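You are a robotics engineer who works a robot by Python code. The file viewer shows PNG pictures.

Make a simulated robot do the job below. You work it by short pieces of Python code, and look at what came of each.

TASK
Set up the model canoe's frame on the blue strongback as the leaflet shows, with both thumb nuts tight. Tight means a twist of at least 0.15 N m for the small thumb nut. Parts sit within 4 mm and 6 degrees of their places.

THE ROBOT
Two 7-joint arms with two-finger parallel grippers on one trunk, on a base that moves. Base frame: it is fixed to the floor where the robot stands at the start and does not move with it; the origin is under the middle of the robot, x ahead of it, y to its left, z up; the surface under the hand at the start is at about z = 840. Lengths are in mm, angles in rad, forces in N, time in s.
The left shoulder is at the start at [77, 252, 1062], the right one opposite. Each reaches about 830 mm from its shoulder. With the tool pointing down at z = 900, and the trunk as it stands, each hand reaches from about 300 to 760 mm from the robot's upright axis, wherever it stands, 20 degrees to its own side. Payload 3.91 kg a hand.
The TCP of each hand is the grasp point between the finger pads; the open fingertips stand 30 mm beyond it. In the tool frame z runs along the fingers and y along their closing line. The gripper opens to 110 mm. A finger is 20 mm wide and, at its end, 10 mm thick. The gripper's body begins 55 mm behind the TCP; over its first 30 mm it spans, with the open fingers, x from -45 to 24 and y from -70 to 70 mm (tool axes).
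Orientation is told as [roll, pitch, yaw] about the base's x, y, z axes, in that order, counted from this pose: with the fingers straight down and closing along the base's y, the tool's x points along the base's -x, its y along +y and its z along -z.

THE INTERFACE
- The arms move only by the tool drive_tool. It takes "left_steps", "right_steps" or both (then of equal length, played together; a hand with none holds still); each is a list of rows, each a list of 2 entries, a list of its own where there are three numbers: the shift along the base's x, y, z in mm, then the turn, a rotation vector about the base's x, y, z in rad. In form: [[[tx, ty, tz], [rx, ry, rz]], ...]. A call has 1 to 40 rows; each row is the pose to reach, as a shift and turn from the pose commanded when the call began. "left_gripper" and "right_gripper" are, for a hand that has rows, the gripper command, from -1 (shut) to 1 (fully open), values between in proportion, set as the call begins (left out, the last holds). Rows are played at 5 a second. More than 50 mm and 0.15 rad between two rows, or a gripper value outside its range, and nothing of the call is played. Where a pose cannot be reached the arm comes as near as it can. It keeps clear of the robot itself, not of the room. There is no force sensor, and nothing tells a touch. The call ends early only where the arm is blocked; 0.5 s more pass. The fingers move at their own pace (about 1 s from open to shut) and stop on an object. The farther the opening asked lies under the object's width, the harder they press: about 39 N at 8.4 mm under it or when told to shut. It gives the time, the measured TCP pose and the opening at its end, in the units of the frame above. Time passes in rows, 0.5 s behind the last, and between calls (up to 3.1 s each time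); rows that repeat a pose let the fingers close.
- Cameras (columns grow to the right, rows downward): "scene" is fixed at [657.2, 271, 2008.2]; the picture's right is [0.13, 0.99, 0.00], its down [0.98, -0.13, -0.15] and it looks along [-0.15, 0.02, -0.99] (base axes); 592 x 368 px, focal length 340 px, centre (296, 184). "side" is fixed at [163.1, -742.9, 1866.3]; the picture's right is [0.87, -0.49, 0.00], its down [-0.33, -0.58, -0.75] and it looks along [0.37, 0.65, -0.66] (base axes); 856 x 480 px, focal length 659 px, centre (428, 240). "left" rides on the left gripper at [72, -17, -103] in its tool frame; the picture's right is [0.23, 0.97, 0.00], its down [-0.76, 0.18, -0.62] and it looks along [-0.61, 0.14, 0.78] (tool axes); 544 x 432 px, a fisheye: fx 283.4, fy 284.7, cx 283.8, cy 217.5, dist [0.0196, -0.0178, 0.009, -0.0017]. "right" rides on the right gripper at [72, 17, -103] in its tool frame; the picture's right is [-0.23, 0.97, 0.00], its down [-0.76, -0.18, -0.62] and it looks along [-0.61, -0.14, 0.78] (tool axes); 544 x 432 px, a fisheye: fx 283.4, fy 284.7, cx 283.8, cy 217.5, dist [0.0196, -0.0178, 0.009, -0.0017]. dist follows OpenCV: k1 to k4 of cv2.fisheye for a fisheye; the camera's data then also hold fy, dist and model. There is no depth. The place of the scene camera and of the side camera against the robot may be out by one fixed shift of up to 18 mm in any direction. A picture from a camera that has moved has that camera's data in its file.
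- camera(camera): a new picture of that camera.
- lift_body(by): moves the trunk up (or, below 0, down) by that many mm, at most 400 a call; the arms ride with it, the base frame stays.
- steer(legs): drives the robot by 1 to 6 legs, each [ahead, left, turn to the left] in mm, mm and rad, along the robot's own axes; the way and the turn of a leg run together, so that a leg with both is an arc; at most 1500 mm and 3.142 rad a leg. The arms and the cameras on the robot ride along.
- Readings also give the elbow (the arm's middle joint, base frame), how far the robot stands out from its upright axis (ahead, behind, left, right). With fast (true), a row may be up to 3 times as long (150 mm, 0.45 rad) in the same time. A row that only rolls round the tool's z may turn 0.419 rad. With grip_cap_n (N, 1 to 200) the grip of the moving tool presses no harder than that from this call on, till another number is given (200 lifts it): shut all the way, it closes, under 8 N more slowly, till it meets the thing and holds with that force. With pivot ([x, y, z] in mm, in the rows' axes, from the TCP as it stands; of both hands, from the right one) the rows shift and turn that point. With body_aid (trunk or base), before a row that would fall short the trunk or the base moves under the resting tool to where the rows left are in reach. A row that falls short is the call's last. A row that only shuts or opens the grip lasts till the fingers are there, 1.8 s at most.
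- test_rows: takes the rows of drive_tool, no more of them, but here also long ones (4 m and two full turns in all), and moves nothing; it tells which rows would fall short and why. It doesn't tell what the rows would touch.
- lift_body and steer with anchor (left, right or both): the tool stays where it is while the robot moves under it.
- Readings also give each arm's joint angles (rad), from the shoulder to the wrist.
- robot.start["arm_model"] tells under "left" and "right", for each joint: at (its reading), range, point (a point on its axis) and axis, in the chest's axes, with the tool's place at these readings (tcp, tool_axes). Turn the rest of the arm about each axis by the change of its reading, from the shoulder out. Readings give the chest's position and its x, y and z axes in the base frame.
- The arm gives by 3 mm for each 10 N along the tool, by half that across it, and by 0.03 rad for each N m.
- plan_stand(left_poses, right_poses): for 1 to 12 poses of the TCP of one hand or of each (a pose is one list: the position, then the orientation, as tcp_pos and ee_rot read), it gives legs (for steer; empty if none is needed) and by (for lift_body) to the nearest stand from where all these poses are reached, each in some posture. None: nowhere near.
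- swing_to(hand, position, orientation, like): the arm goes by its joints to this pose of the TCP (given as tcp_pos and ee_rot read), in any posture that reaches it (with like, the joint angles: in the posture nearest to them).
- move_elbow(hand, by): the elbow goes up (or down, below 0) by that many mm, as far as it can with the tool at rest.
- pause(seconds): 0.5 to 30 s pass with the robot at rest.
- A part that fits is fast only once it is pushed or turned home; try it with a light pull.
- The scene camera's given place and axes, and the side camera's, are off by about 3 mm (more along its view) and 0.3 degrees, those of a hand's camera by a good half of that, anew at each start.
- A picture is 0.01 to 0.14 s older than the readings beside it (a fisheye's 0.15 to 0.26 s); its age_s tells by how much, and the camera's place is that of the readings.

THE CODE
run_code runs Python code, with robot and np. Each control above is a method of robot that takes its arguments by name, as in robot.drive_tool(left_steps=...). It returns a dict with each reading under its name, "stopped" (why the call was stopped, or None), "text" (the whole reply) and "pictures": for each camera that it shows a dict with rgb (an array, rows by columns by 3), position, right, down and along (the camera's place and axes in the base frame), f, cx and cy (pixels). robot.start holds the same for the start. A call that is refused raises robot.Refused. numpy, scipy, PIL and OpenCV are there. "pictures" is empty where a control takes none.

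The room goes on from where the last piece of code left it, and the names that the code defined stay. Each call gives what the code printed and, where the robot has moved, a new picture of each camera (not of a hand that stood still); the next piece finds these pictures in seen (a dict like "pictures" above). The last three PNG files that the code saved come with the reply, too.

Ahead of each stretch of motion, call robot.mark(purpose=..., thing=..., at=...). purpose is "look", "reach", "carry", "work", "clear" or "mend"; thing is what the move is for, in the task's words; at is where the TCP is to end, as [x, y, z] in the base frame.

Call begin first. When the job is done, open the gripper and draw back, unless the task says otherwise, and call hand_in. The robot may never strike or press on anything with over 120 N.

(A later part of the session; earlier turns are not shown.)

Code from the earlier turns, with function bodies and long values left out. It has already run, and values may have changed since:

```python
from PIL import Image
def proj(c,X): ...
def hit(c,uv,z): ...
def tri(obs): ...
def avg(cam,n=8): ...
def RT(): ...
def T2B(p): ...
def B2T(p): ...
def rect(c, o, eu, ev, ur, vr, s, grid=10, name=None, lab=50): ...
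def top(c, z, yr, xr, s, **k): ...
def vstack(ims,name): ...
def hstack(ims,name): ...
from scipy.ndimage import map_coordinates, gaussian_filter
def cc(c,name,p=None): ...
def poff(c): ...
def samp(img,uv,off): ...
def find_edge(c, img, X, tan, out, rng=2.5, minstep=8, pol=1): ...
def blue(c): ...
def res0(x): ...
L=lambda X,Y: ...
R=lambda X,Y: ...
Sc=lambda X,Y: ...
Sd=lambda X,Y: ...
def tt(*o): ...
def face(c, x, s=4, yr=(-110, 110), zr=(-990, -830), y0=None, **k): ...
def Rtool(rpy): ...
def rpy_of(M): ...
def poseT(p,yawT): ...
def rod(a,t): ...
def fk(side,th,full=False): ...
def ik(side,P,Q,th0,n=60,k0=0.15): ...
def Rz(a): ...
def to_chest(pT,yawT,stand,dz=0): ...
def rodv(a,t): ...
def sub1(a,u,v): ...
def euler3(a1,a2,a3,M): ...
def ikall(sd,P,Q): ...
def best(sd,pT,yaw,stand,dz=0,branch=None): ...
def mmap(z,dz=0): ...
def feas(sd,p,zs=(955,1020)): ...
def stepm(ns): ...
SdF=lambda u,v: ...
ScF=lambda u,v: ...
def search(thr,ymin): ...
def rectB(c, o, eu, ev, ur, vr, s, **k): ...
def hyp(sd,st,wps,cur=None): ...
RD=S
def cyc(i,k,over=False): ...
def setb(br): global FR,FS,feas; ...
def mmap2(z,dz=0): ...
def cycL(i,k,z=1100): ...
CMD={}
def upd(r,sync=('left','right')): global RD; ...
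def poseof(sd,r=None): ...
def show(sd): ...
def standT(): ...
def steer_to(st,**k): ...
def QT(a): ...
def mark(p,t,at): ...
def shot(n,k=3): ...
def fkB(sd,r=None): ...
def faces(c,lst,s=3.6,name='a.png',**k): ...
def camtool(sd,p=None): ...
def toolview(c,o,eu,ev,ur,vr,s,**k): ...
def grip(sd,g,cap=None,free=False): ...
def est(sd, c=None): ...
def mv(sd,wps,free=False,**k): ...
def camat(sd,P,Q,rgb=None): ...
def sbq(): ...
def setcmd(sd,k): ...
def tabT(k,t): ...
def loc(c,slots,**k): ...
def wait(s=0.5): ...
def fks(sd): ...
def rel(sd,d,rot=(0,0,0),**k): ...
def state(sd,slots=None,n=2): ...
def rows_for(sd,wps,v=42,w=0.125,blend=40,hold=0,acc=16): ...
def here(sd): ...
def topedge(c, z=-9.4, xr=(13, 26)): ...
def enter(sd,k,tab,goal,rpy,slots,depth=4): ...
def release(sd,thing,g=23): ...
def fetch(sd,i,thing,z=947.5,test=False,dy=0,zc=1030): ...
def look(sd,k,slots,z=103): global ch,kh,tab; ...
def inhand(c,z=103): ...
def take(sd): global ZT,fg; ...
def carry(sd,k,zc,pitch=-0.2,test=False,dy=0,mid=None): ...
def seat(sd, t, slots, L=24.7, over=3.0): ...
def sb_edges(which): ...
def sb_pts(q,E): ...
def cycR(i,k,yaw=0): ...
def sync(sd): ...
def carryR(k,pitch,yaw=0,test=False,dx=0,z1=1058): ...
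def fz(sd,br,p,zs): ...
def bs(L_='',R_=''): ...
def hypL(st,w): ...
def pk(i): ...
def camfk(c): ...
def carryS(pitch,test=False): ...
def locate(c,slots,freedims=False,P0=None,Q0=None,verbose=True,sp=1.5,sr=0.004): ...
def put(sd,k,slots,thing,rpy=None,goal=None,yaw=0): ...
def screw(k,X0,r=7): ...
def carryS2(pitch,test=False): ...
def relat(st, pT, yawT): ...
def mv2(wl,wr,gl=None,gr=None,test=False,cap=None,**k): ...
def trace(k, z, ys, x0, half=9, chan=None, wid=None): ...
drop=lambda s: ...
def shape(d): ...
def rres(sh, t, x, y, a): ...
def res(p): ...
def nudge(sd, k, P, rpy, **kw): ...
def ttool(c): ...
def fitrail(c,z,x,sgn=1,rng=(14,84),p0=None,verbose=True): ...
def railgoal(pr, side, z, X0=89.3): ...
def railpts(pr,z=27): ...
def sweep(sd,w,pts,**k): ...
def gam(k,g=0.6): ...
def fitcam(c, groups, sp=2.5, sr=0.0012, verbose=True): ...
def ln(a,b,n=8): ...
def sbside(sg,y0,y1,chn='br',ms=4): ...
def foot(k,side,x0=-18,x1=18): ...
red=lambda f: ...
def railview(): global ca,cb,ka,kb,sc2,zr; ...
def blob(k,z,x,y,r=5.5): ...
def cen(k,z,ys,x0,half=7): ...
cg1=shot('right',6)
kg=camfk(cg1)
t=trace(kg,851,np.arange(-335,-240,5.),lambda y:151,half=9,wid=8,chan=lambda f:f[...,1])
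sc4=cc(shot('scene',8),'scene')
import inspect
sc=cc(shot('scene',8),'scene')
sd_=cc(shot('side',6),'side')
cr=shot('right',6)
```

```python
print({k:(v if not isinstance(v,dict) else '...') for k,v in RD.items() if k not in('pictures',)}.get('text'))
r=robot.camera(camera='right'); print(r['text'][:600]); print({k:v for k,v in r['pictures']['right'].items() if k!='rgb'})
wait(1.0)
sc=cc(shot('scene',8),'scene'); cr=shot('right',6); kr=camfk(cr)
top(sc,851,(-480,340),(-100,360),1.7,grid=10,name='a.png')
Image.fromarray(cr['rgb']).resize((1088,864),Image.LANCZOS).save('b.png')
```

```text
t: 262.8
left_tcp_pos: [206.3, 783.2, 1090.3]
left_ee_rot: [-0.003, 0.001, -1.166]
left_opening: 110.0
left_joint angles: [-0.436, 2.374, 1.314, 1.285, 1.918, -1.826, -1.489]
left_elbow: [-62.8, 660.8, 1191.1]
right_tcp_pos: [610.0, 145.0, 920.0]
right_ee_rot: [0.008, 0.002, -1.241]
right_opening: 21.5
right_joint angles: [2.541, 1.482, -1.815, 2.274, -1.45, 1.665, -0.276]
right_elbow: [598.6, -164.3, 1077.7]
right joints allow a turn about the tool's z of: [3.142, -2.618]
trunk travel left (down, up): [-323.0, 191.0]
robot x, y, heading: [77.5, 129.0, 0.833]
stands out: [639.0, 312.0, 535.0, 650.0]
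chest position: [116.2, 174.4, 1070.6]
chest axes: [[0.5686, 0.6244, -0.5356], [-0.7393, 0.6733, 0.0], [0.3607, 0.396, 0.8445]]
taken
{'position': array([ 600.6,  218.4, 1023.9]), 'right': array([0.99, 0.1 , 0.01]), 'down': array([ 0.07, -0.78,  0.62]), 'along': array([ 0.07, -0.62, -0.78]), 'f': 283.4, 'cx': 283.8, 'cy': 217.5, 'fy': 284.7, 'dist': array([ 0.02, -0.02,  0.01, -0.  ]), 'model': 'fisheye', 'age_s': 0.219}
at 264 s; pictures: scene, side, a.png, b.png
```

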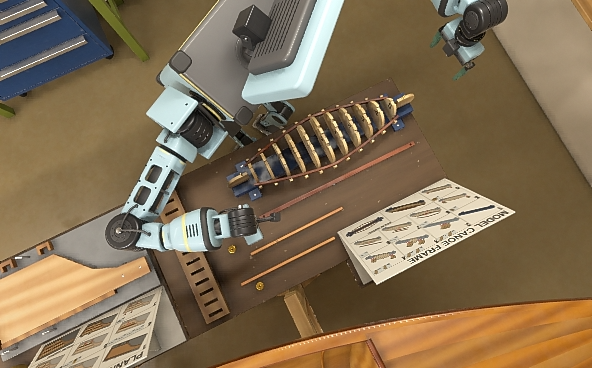

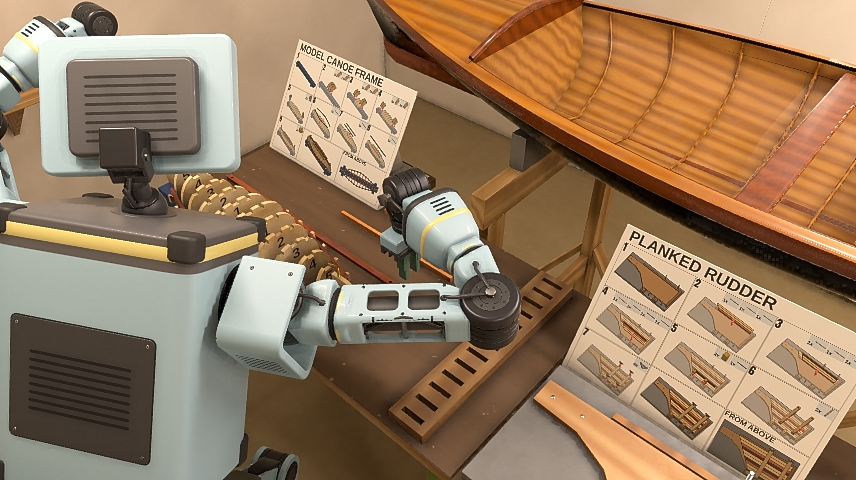

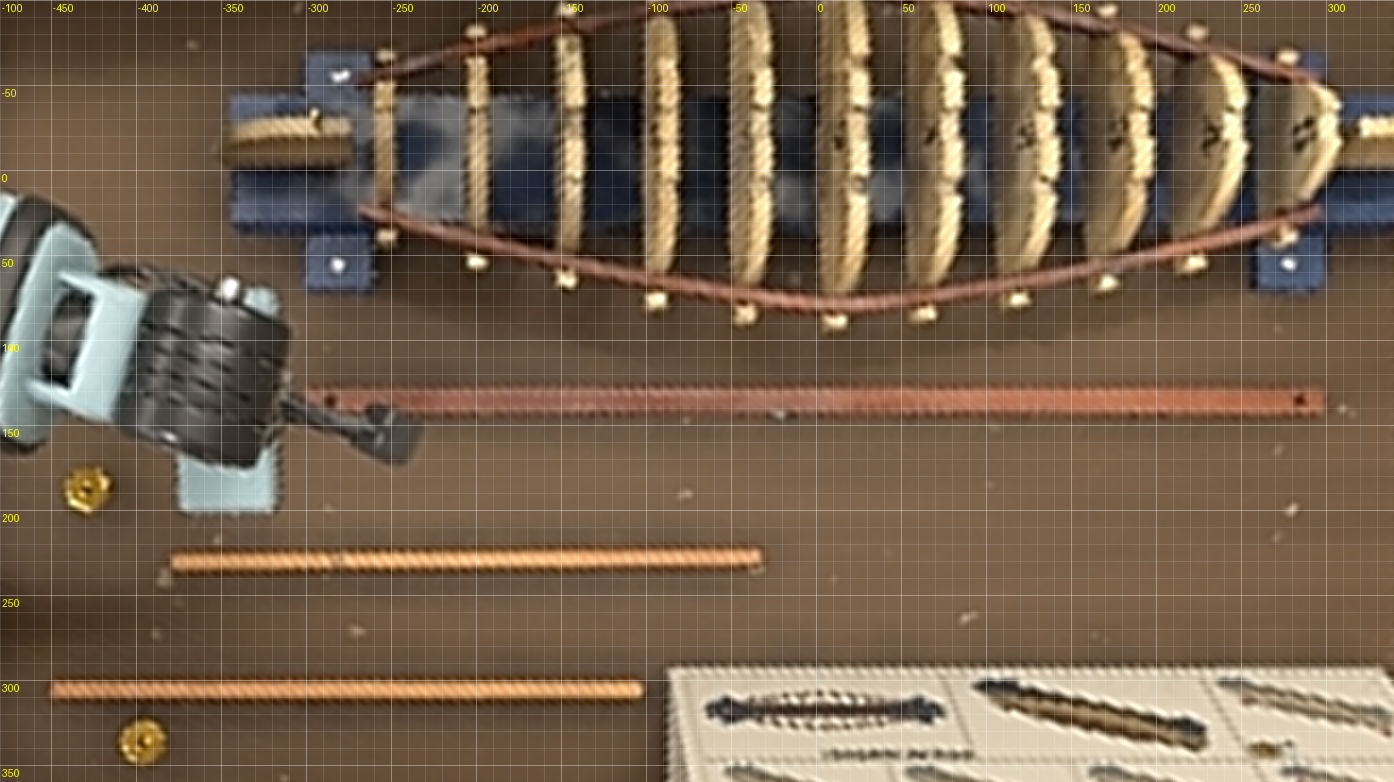

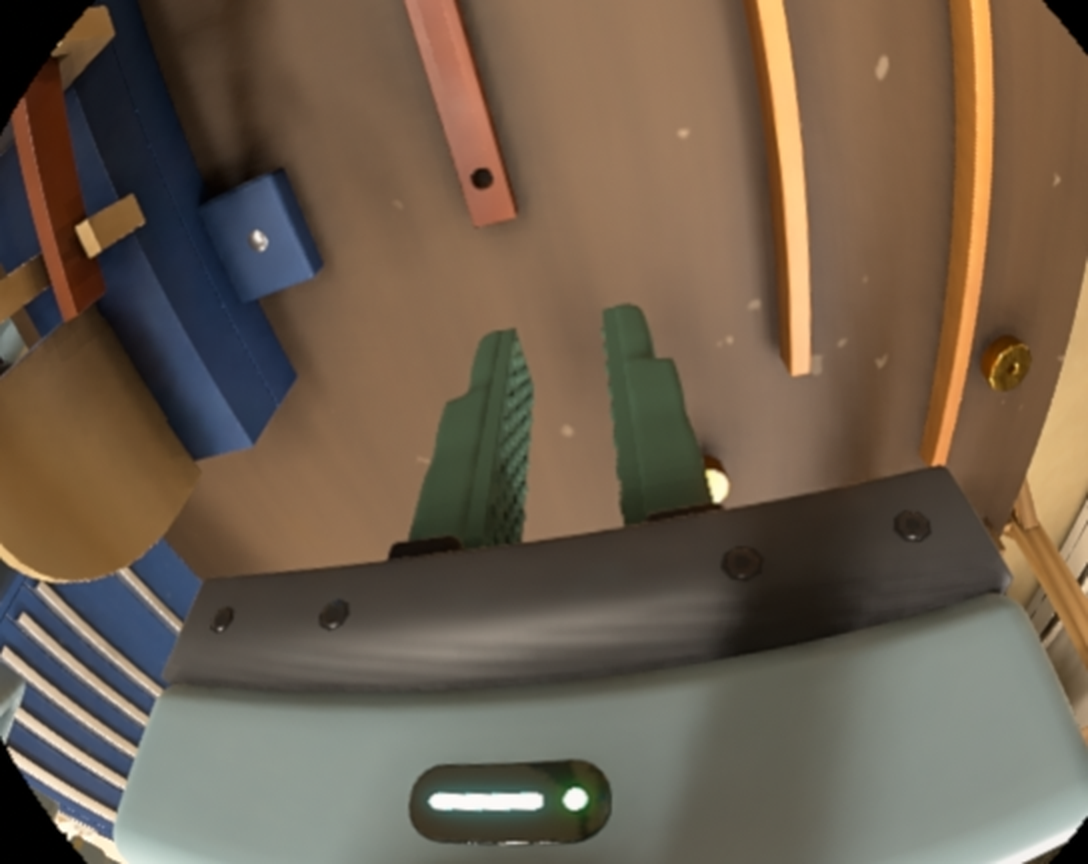

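```python
ys=np.arange(-370,-40,30.); t1=trace(sc,851,ys,lambda y:229.,half=10); print(t1.round(1)); p1=np.polyfit(t1[:,0],t1[:,1],1); print('st1 scene',p1,np.degrees(p1[0]))
ys=np.arange(-430,-110,30.); t2=trace(sc,851,ys,lambda y:306.,half=10); p2=np.polyfit(t2[:,0],t2[:,1],1); print('st2 scene',p2,np.degrees(p2[0]),t2[:,2].mean())
ys=np.arange(-365,-220,15.); t3=trace(kr,851,ys,lambda y:226.,half=12); print(t3.round(1)); print(np.polyfit(t3[:,0],t3[:,1],1))
vstack([hstack([top(sc,851,(-400,-360),(210,250),10,grid=5,lab=10),top(sc,851,(-50,-10),(210,250),10,grid=5,lab=10)]),hstack([top(sc,851,(-470,-430),(285,325),10,grid=5,lab=10),top(sc,851,(-120,-80),(285,325),10,grid=5,lab=10)])],'a.png')
top(kr,851,(-460,-200),(110,350),4,grid=5,lab=20,name='b.png')
```

```text
[[-370.   230.6    8.3   33.7]
 [-340.   230.3    8.1   35.8]
 [-310.   230.     8.1   37.1]
 [-280.   229.5    8.3   29.4]
 [-250.   229.6    8.2   39.3]
 [-220.   229.4    8.1   33.3]
 [-190.   229.2    8.1   35.2]
 [-160.   228.8    8.4   32.6]
 [-130.   228.6    8.4   30.9]
 [-100.   228.2    8.2   30.4]
 [ -70.   228.     8.4   30.1]]
st1 scene [ -0.01 227.5 ] -0.46697802218368034
st2 scene [ -0.   305.67] -0.017132231989293083 8.78449888605843
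[[-365.   227.3    7.7   85.5]
 [-350.   227.2    7.8   80.1]
 [-335.   227.1    7.8   83.9]
 [-320.   227.     8.    92.1]
 [-305.   226.9    7.8   87.1]
 [-290.   226.6    7.9   98.1]
 [-275.   226.6    7.9   93.7]
 [-260.   226.4    8.    96.9]
 [-245.   226.7    8.    95.2]
 [-230.   229.5    7.9   95.2]]
[  0.   228.53]
Traceback (most recent call last):
  File "code114", line 5, in <module>
    vstack([hstack([top(sc,851,(-400,-360),(210,250),10,grid=5,lab=10),top(sc,851,(-50,-10),(210,250),10,grid=5,lab=10)]),hstack([top(sc,851,(-470,-430),(285,325),10,grid=5,lab=10),top(sc,851,(-120,-80),(285,325),10,grid=5,lab=10)])],'a.png')
            ~~~~~~^^^^^^^^^^^^^^^^^^^^^^^^^^^^^^^^^^^^^^^^^^^^^^^^^^^^^^^^^^^^^^^^^^^^^^^^^^^^^^^^^^^^^^^^^^^^^^^^^^^^^^^
TypeError: hstack() missing 1 required positional argument: 'name'
at 264 s; pictures: none, as the robot has not moved
```

```python
def ends(k,z,xf,y0,y1,half=10):
    img=k['rgb'].astype(float)[...,0]; out=[]
    for y,sg in ((y0,1),(y1,-1)):
        ys=np.arange(y-half,y+half,0.05); X=T2B(np.stack(np.broadcast_arrays(xf(y)+np.array([-1.5,0,1.5])[:,None],ys[None],z),-1)); pr=samp(img,proj(k,X),poff(k)).mean(0)
        g=sg*np.gradient(gaussian_filter(pr,6)); w=np.clip(g-0.5*g.max(),0,None); out.append((w*ys).sum()/w.sum())
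    return np.array(out)
np.set_printoptions(precision=2,suppress=True)
e=ends(sc,851,lambda y:np.polyval(p1,y),-379,-33); print('st1',e,e.mean(),np.diff(e))
e=ends(sc,851,lambda y:305.7,-450,-103); print('st2',e,e.mean(),np.diff(e))
e=ends(sc,849,lambda y:135,-298,298); print('keel',e,e.mean(),np.diff(e))
print('wrist st1',ends(kr,851,lambda y:227.3,-378,-300)[0],' st2',ends(kr,851,lambda y:302,-448,-300)[0],'keel',ends(kr,849,lambda y:132,-299,-250)[0])
top(kr,851,(-460,-200),(110,350),4,grid=5,lab=20,name='b.png')
print(here('right')[0],fks('right'))
```

```text
st1 [-378.7   -32.75] -205.72653148162996 [345.95]
st2 [-449.26 -102.41] -275.8363020114088 [346.85]
keel [-300.32  299.46] -0.4308507963152124 [599.79]
wrist st1 -378.90335423779715  st2 -445.5502086708943 keel -300.26047729050055
[ 151.5 -326.   920. ] (array([ 148.63, -325.39,  920.77]), array([  0.58,   0.08, -89.86]))
at 264 s; pictures: b.png
```

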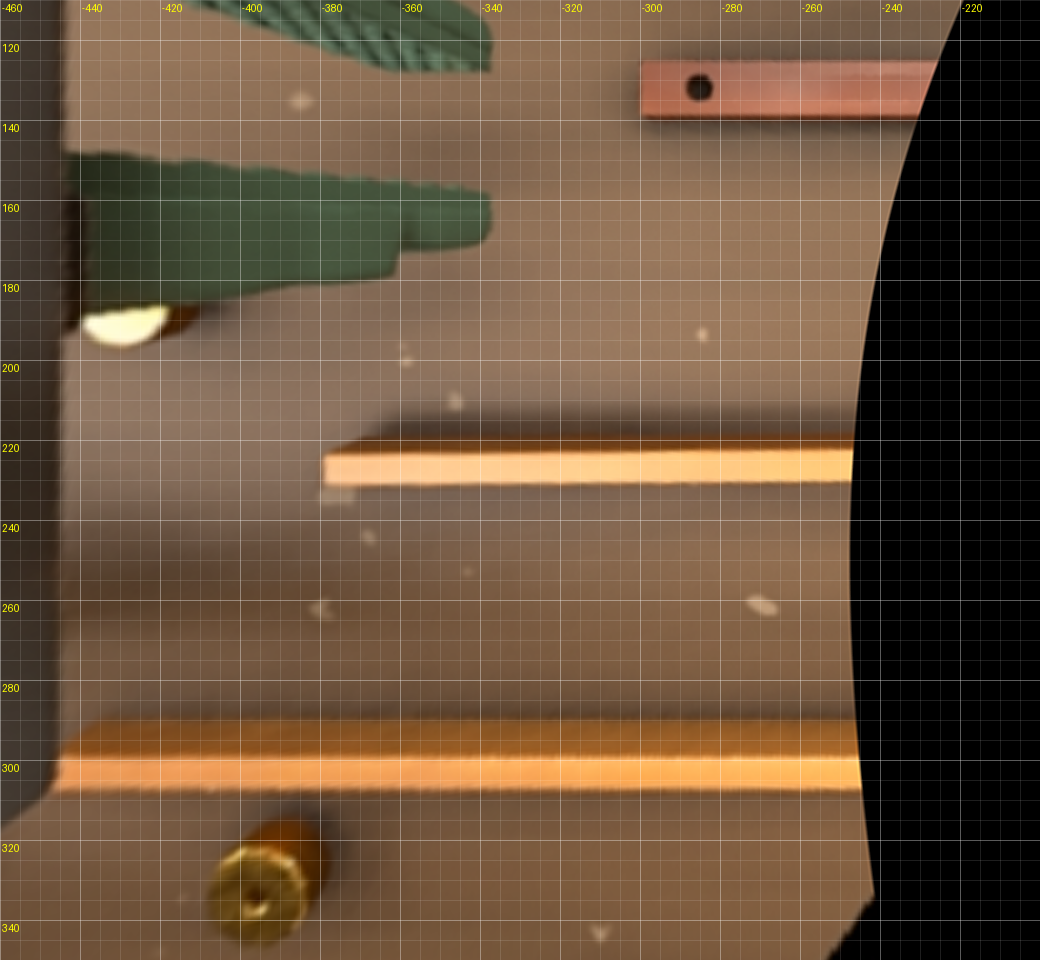

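```python
w=[([229.3,-230.7,912],-89.55),([229.3,-230.7,890],-89.55)]
print(mv('right',w,test=True,blend=18))
print(hyp('right',standT(),[([229.3,-230.7,871.5],-89.55),([229.3,-230.7,1010],-89.55),([100,-130,1030],-90),([-33,-25,1015],-90),([-33,-25,990],-90)]))
mark('reach','near straight strip',[229.3,-230.7,871.5])
mv('right',w,blend=18,hold=1)
```

```text
(6, 'every row is in reach')
every row is in reach
t265.5 right T [ 228.   -232.02  891.3 ] rpy [  0.34   0.   -89.4 ] open 21.5 q [ 2.42  1.11 -1.85  1.92 -1.47  1.5  -0.28]
    rows 7 off aim [-1.3  -1.32  1.3 ] [ 0.   -0.34  0.15]
at 265 s; pictures: scene, right, side
```

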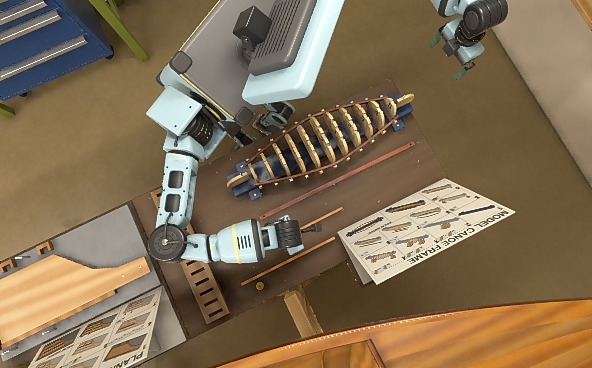

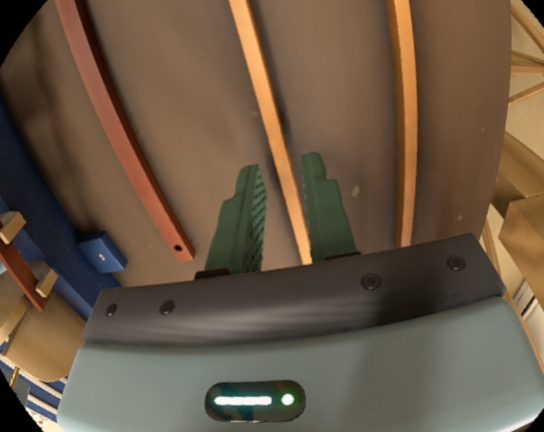

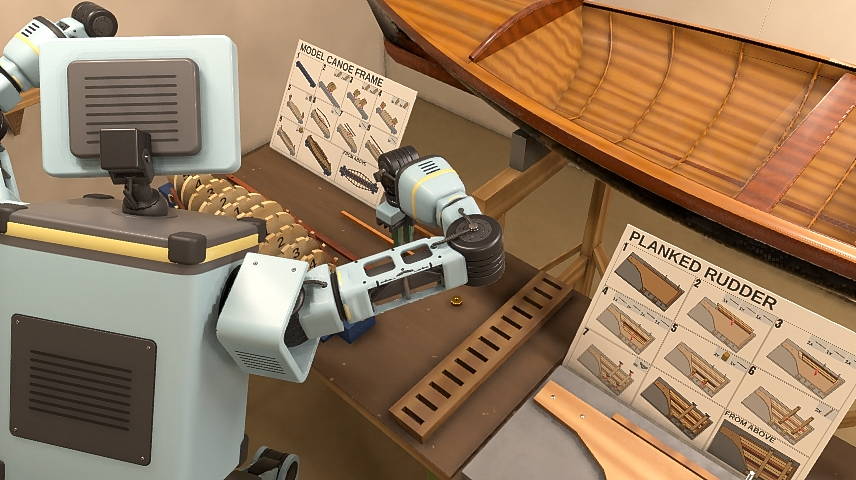

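```python
cr=shot('right',6); kr=camfk(cr); print(kr['P'],np.degrees(rpy_of(RT().T@kr['Q'])))
ys=np.arange(-330,-160,20.); t3=trace(kr,851,ys,lambda y:226.5,half=9); print(t3); pp=np.polyfit(t3[:,0],t3[:,1],1); print(pp,np.degrees(pp[0]),np.polyval(pp,-231))
print('keel end',ends(kr,849,lambda y:132,-299,-250)[0])
top(kr,851,(-380,-140),(110,320),4,grid=5,lab=20,name='b.png')
```

```text
[ 228.03 -231.64  890.87] [  0.38  -0.04 -89.5 ]
[[-330.    227.89   13.52    1.11]
 [-310.    227.04    7.08   80.14]
 [-290.    227.49    8.28   84.33]
 [-270.    227.19    7.85   80.92]
 [-250.    227.25    8.34   60.18]
 [-230.    226.94    7.85   66.26]
 [-210.    226.84    7.8    99.14]
 [-190.    226.71    7.79   98.81]
 [-170.    226.59    7.74  104.78]]
[ -0.01 225.48] -0.37098376605479294 226.97943528314528
keel end -296.7054786430165
at 265 s; pictures: b.png
```

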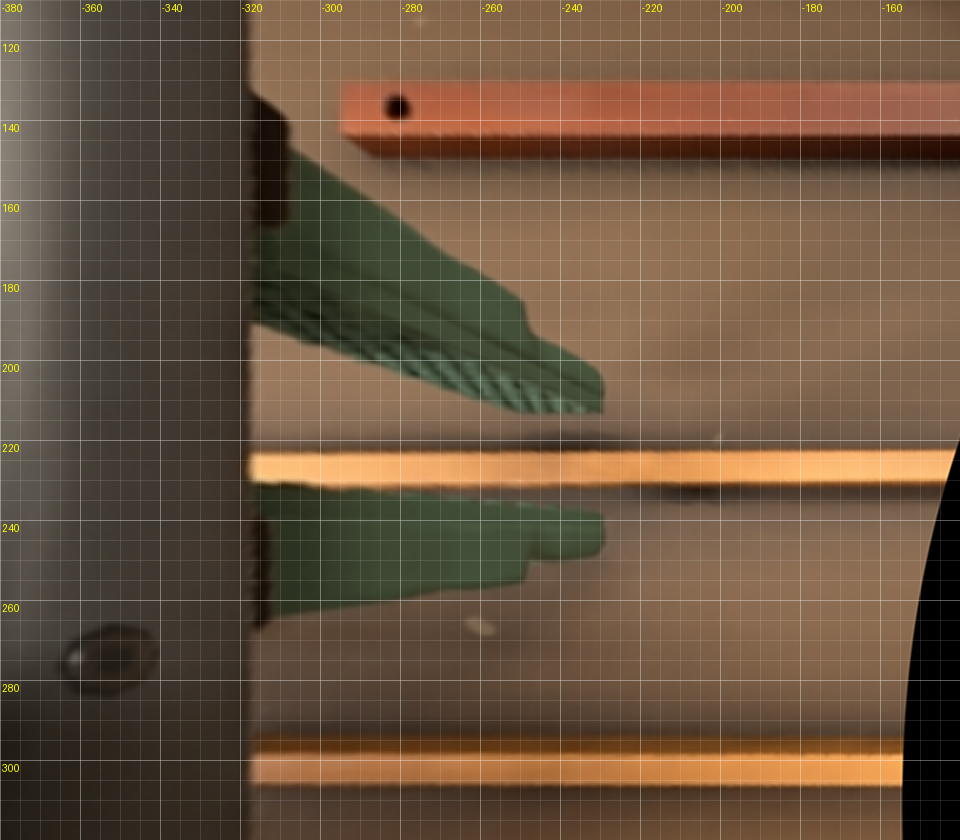

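```python
rel('right',[0.2,0,-19.2],v=14)
print(fks('right'))
grip('right',0,cap=200)
print(fks('right'))
```

```text
t266.2 right T [ 229.46 -232.41  870.3 ] rpy [  0.34   0.   -89.4 ] open 21.5 q [ 2.38  1.11 -1.86  1.92 -1.5   1.46 -0.28]
    rows 2 off aim [-0.04 -1.71 -0.5 ] [ 0.   -0.34  0.15]
(array([ 229.35, -232.04,  870.14]), array([  0.38,   0.02, -89.5 ]))
t267.0 right T [ 229.52 -232.22  870.8 ] rpy [  0.34   0.   -89.29] open 6.9 q [ 2.38  1.11 -1.86  1.92 -1.5   1.46 -0.29]
    off aim [ 0.02 -1.52  0.  ]
(array([ 229.71, -231.76,  871.05]), array([  0.48,   0.07, -89.38]))
at 267 s; pictures: scene, right, side
```

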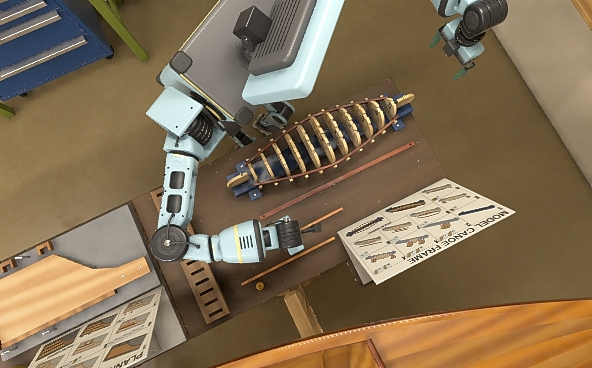

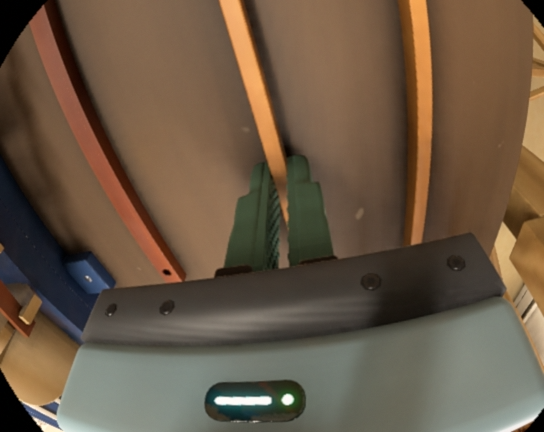

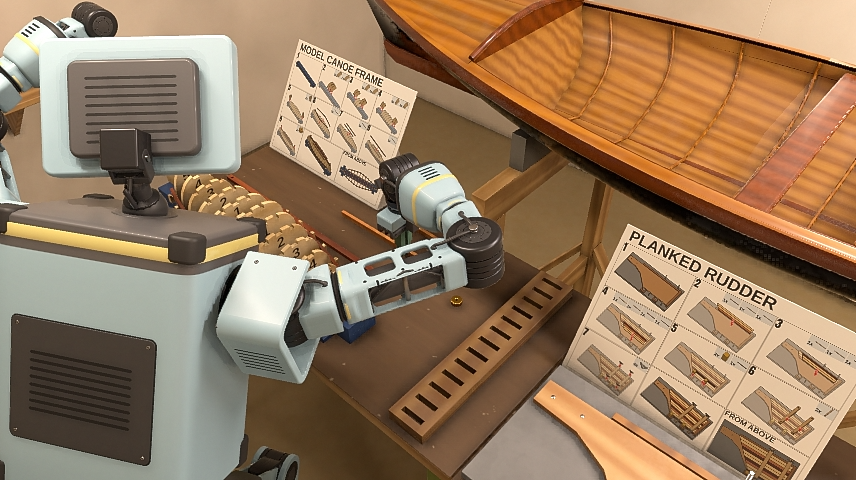

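```python
zg1=fks('right')[0][2]
w=[([229.5,-228,925],-89.55),([140,-125,1025],-89.8),([-35,-25.5,1032],-90),([-35,-25.5,1008],-90,14)]
print(mv('right',w,test=True,blend=[35,60,18]))
rows,_=rows_for('right',w,blend=[35,60,18]); print(np.array([B2T(CMD['right'][0]+np.array(r[0])) for r in rows]).round(0))
mark('carry','near straight strip',[-33,-25.5,991])
mv('right',w,blend=[35,60,18],hold=1)
```

```text
(13, 'every row is in reach')
[[ 230. -230.  887.]
 [ 227. -225.  918.]
 [ 209. -204.  948.]
 [ 187. -179.  973.]
 [ 164. -153.  997.]
 [ 136. -128. 1016.]
 [ 103. -104. 1026.]
 [  67.  -83. 1028.]
 [  31.  -63. 1029.]
 [  -4.  -43. 1031.]
 [ -26.  -31. 1031.]
 [ -35.  -25. 1018.]
 [ -35.  -25. 1008.]]
t270.0 right T [ -35.57  -27.05 1009.2 ] rpy [  0.29   0.29 -90.04] open 6.9 q [ 2.6   0.36 -1.57  2.08 -1.12  1.51  0.63]
    rows 14 off aim [-0.57 -1.55  1.2 ] [ 0.29 -0.29 -0.04]
at 270 s; pictures: scene, right, side
```

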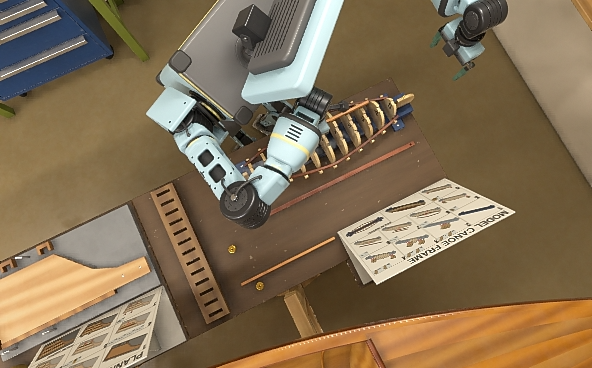

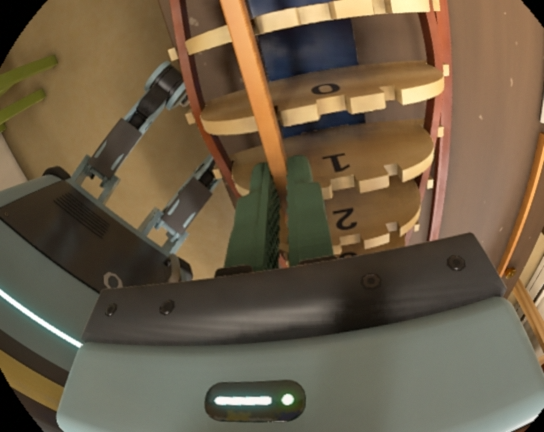

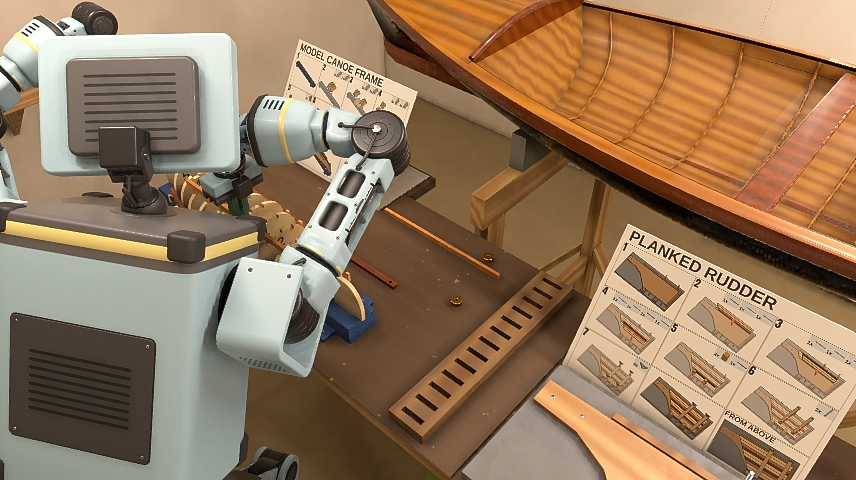

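```python
ca=shot('right',8); cb=shot('left',8); sc2=cc(shot('scene',10),'scene'); ka=camfk(ca); kb=loc(cb,[(262,336)]); zr=ka['P'][2]-20.0; print(ka['P'],zr,B2T(ka['position']),fks('right'),B2T(kb['position']))
vstack([top(gam(ka,.8),970.5,(-130,70),(-60,50),5,grid=5,lab=10),top(gam(ka,.8),zr,(-130,70),(-60,0),5,grid=5,lab=10)],'a.png')
Image.fromarray(cb['rgb']).resize((1088,864),Image.LANCZOS).save('b.png')
top(sc2,zr,(-330,330),(-110,110),2.4,grid=10,name='c.png')
```

```text
located [ -24.21  409.37 1088.4 ] [ -0.17  -0.01 -85.52] d [ 3.17  0.51 -2.46] [ 0.   -0.01  0.01] n 30 end 8 rms 0.26 
[ -35.85  -25.9  1009.54] 989.5418101091981 [ -19.46   45.66 1111.99] (array([ -36.01,  -26.15, 1010.41]), array([  0.3 ,   0.15, -90.03])) [ -46.79  480.19 1192.37]
at 270 s; pictures: a.png, b.png, c.png
```

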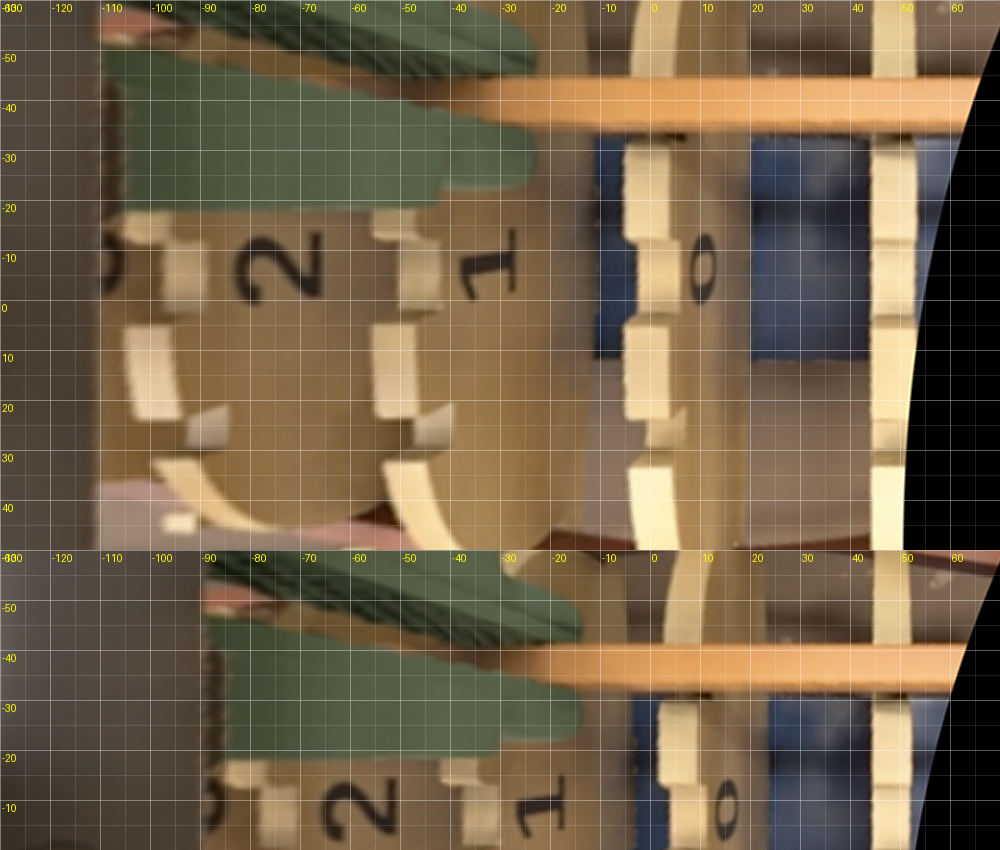

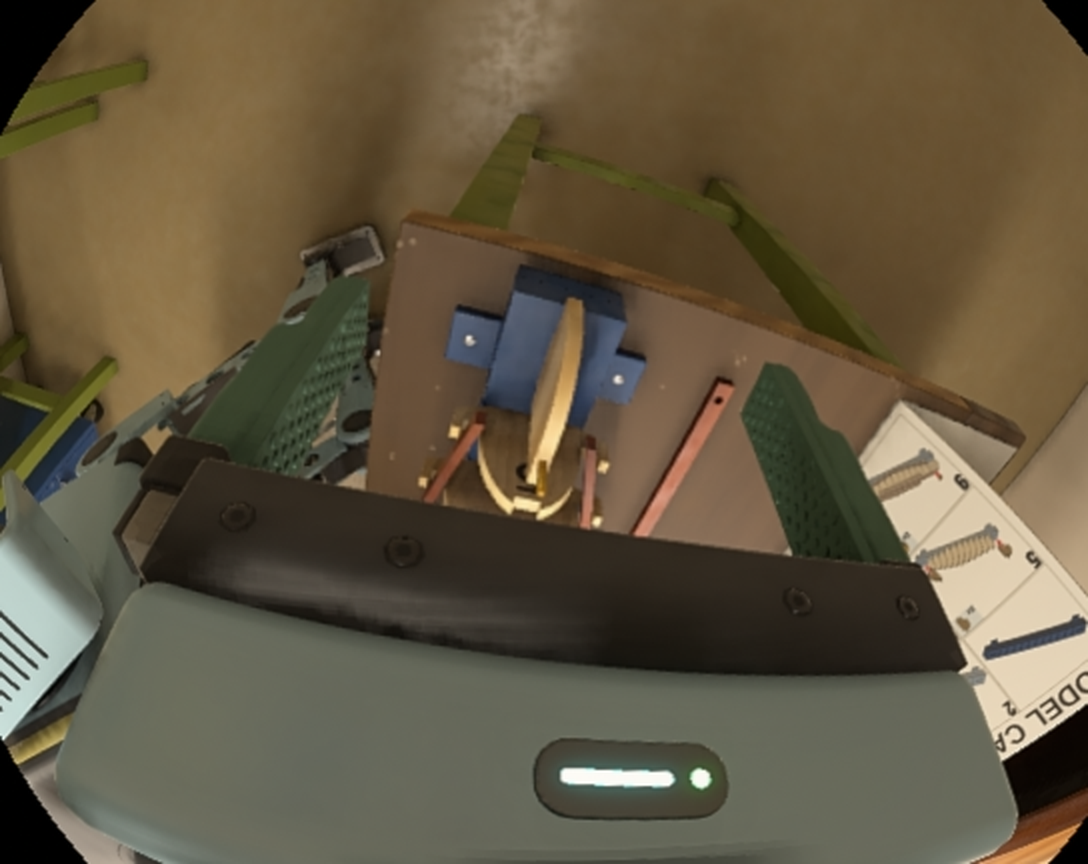

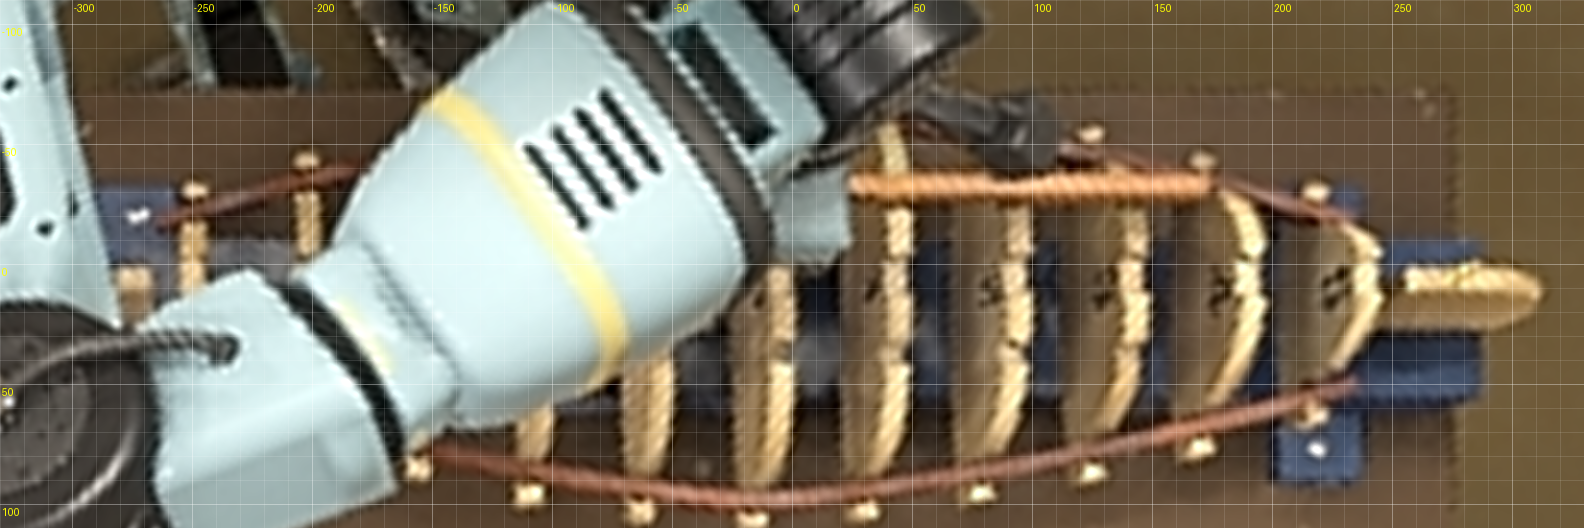

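```python
def edge(k,z,y,x0,sg,half=2.5,dy=(-2,0,2),ch=1):
    img=k['rgb'].astype(float)[...,ch]; xs=np.arange(x0-half,x0+half,0.05)
    X=T2B(np.stack(np.broadcast_arrays(xs[None],y+np.array(dy,float)[:,None],z),-1)); pr=samp(img,proj(k,X),poff(k)).mean(0)
    g=sg*np.gradient(gaussian_filter(pr,4)); w=np.clip(g-0.6*g.max(),0,None); return (w*xs).sum()/w.sum()
for y in (-101.5,-51.5,-1.2,48):
    print(y,np.array([edge(ka,970.5,y,x,s) for x,s in ((-31.3,1),(-12,-1),(4.6,1),(23.8,-1),(33,1))]))
t=trace(ka,zr,np.arange(-10,58,6.),lambda y:-37.2,half=7,chan=lambda f:f[...,0]-f[...,2]); print(t); pp=np.polyfit(t[:,0],t[:,1],1); print(pp,np.degrees(pp[0]))
ys=np.arange(-10,58,6.); e=np.array([edge(ka,zr,y,-41.2,1,ch=0) for y in ys]); print(e,np.degrees(np.polyfit(ys,e,1)[0]))
ys=np.arange(35,168,7.); c=cen(sc2,zr,ys,lambda y:-33.5); print(c); pp=np.polyfit(ys,c,1); print(pp,np.degrees(pp[0]),np.polyval(pp,[0,150]))
print('end',ends(sc2,zr,lambda y:-33.5,100,174)[1])
vstack([top(gam(ka,.8),970.5,(-20,62),(-50,40),10,grid=1,lab=5)],'a.png')
hstack([top(sc2,970.5,(80,220),(-60,60),7,grid=5,lab=10)],'c.png')
```

```text
-101.5 [-31.38 -11.29   5.3   23.94  32.83]
-51.5 [-33.32 -12.05   4.89  23.67  32.38]
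-1.2 [-30.9  -12.21   5.32  23.88  33.47]
48 [-30.74 -12.28   5.73  23.73  33.27]
[[-10.   -37.12   8.1   33.94]
 [ -4.   -36.9    8.52  39.62]
 [  2.   -36.47   9.37  57.2 ]
 [  8.   -36.51   8.99  39.74]
 [ 14.   -36.61   9.09  40.8 ]
 [ 20.   -36.88   8.52  33.98]
 [ 26.   -36.38   9.59  58.38]
 [ 32.   -36.42   9.59  67.74]
 [ 38.   -36.5    9.51  58.65]
 [ 44.   -36.55   9.4   51.82]
 [ 50.   -36.52   9.23  36.83]
 [ 56.   -36.39   9.72  63.23]]
[  0.01 -36.77] 0.4061033323438133
[-41.04 -41.12 -41.09 -40.55 -41.01 -40.99 -41.06 -41.08 -41.11 -41.08 -40.44 -41.11] 0.08041799848028193
[-32.78 -32.15 -32.41 -32.56 -32.72 -32.59 -32.26 -30.89 -30.32 -30.5  -31.19 -31.95 -32.27 -32.51 -32.74 -33.1  -32.95 -32.93 -32.69]
[ -0.   -31.81] -0.220191627342309 [-31.81 -32.38]
end 173.9107416908992
at 270 s; pictures: a.png, c.png
```

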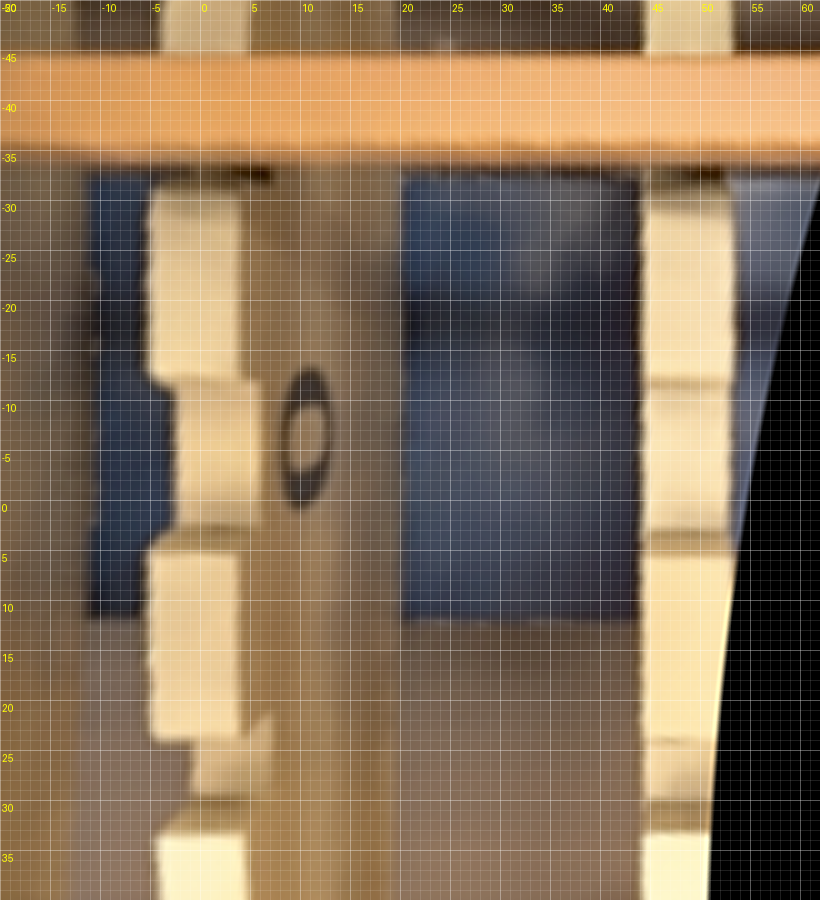

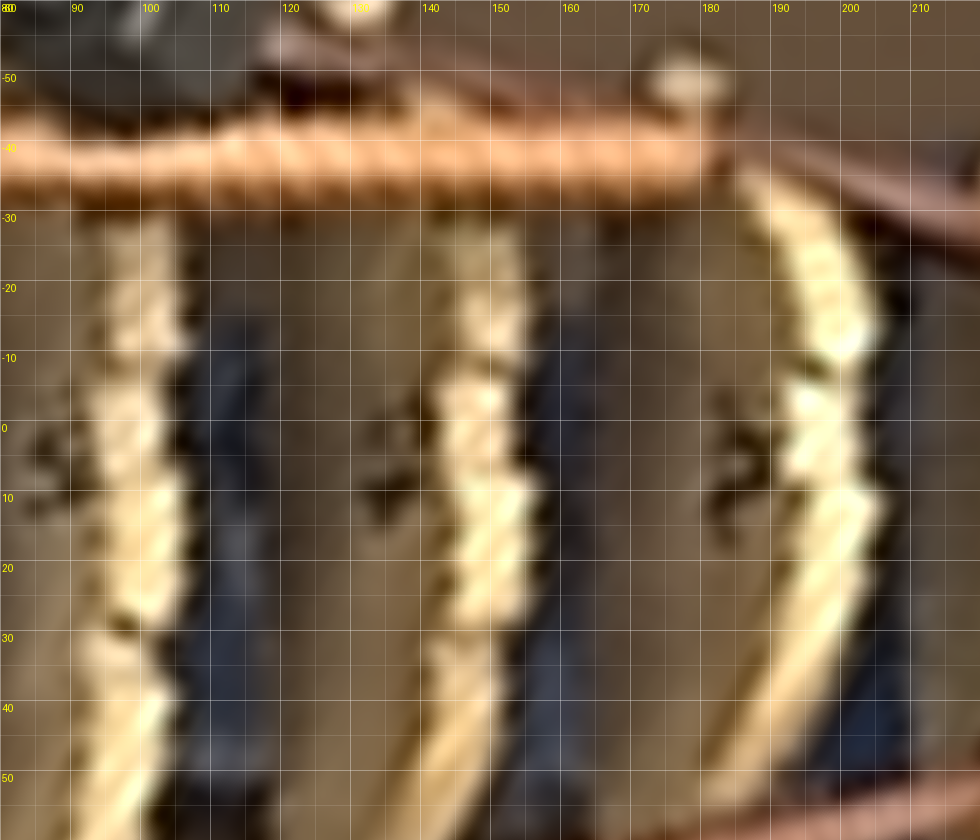

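```python
rel('right',[0.8,-0.7,-4.5],v=3,hold=1)
print(fks('right'))
```

```text
t270.9 right T [ -34.44  -27.76 1004.  ] rpy [  0.29   0.06 -89.86] open 6.9 q [ 2.59  0.36 -1.58  2.09 -1.13  1.5   0.63]
    rows 3 off aim [-0.24 -1.56  0.5 ] [ 0.06 -0.29  0.14]
(array([ -35.53,  -27.41, 1004.89]), array([  0.29,   0.11, -89.9 ]))
at 271 s; pictures: scene, right, side
```

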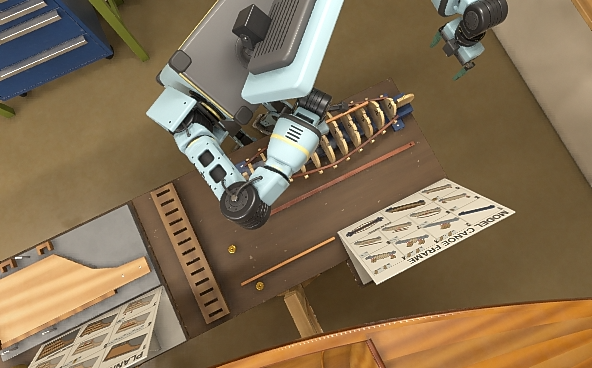

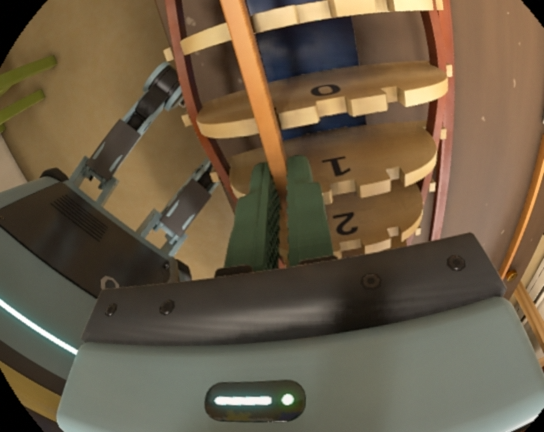

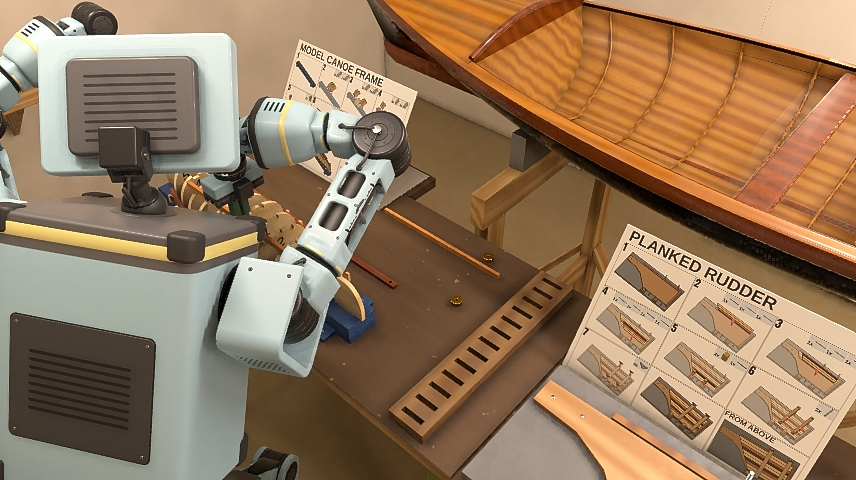

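```python
def stripcheck(sg):
    global ca,ka,zr
    ca=shot('right',8); ka=camfk(ca); zr=ka['P'][2]-20.0; print(ka['P'],fks('right'))
    if sg<0:
        E=np.array([[edge(ka,970.5,y,x,s) for x,s in ((-12,-1),(5.2,1),(23.8,-1))] for y in (-101.5,-51.5,-1.2,47)]); print(E)
        c=np.median((E[:,0]+E[:,1])/2); ys=np.arange(-10,56,6.); e=np.array([edge(ka,zr,y,ka['P'][0]-5.2,1,ch=0) for y in ys]); print(e)
        print('centre line',c,E[:,2].mean()-27.4,'strip',np.median(e)+4,'need',E[:,2].mean()-27.4-32.4-np.median(e)-4)
    vstack([top(gam(ka,.8),970.5,(-20,62),(-50,45),9,grid=1,lab=5)],'a.png')
stripcheck(-1)
```

```text
[ -34.96  -27.47 1004.19] (array([ -35.53,  -27.41, 1004.89]), array([  0.29,   0.11, -89.9 ]))
[[-11.02   5.6   24.47]
 [-11.8    5.09  23.89]
 [-12.21   5.55  23.73]
 [-12.25   5.79  24.15]]
[-40.16 -40.3  -39.84 -40.18 -40.22 -40.2  -40.24 -40.29 -40.32 -40.11 -39.84]
centre line -3.2813366423783377 -3.339042980305205 strip -36.20422289388245 need 0.4651799135772521
at 271 s; pictures: a.png
```

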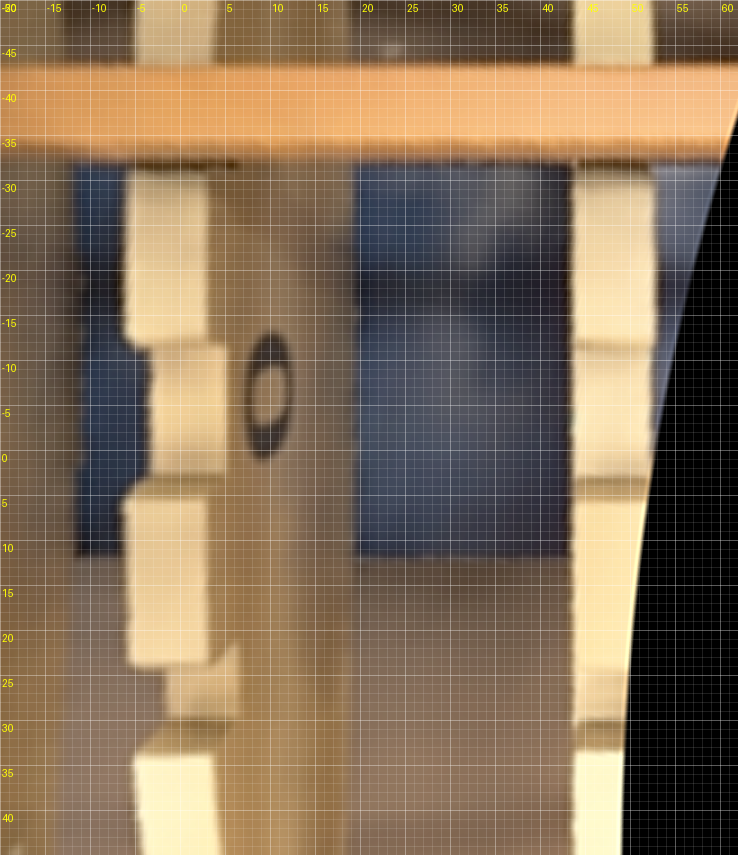

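```python
rel('right',[[0.4,0.3,-2],[0.3,0.5,-14.0]],v=3.5,blend=1,hold=1)
print(fks('right'),here('right')[0])
```

```text
t272.2 right T [-35.83 -28.13 990.8 ] rpy [  0.29   0.06 -89.86] open 6.9 q [ 2.57  0.36 -1.6   2.1  -1.16  1.48  0.65]
    rows 6 off aim [-1.93 -2.43  1.3 ] [ 0.06 -0.29  0.14]
(array([-36.04, -27.12, 992.53]), array([  0.34,   0.03, -89.97])) [-33.9 -25.7 989.5]
at 272 s; pictures: scene, right, side
```

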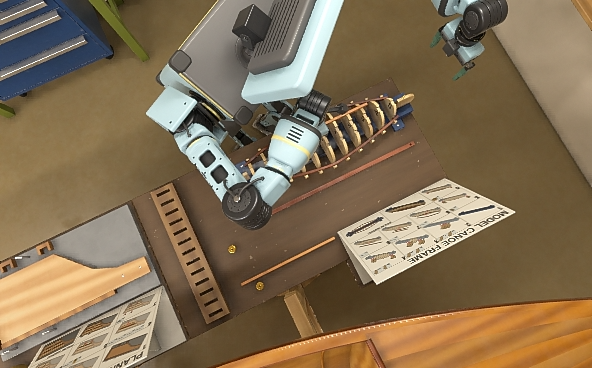

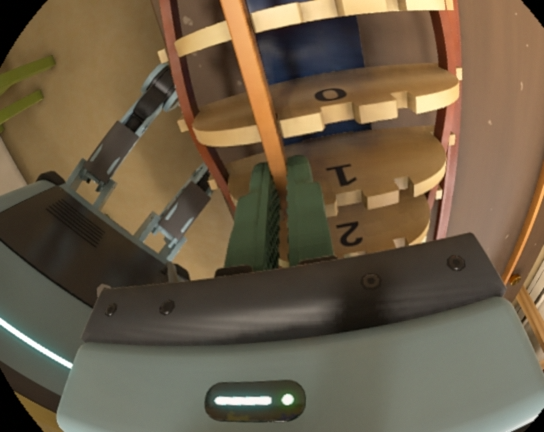

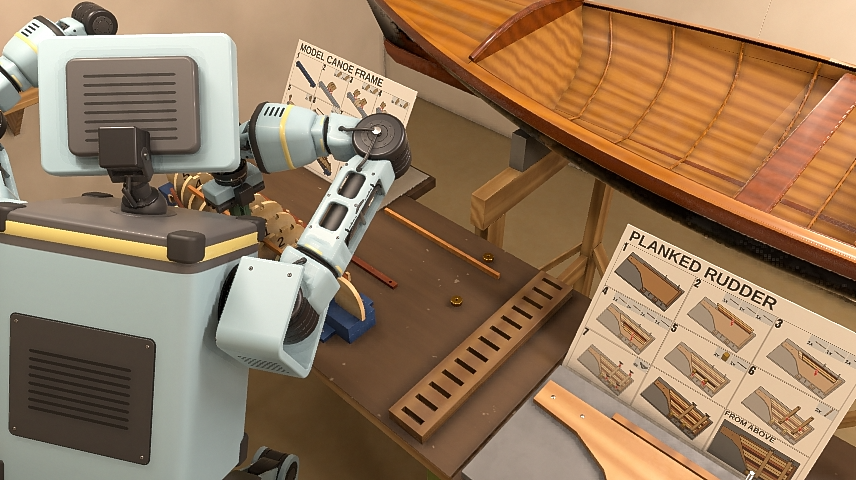

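```python
ca=shot('right',8); ka=camfk(ca); print(ka['P']); sc2=cc(shot('scene',10),'scene')
vstack([top(gam(ka,.8),970.5,(-30,62),(-60,45),8,grid=5,lab=5)],'a.png')
Image.fromarray(ca['rgb'][0:230,130:420]).resize((1160,920),Image.LANCZOS).save('b.png')
top(sc2,971,(-200,220),(-70,70),3.6,grid=10,name='c.png')
print('end',ends(sc2,971,lambda y:-32.5,100,173)[1])
```

```text
[-36.08 -27.31 991.63]
end 173.08117472484378
at 272 s; pictures: a.png, b.png, c.png
```

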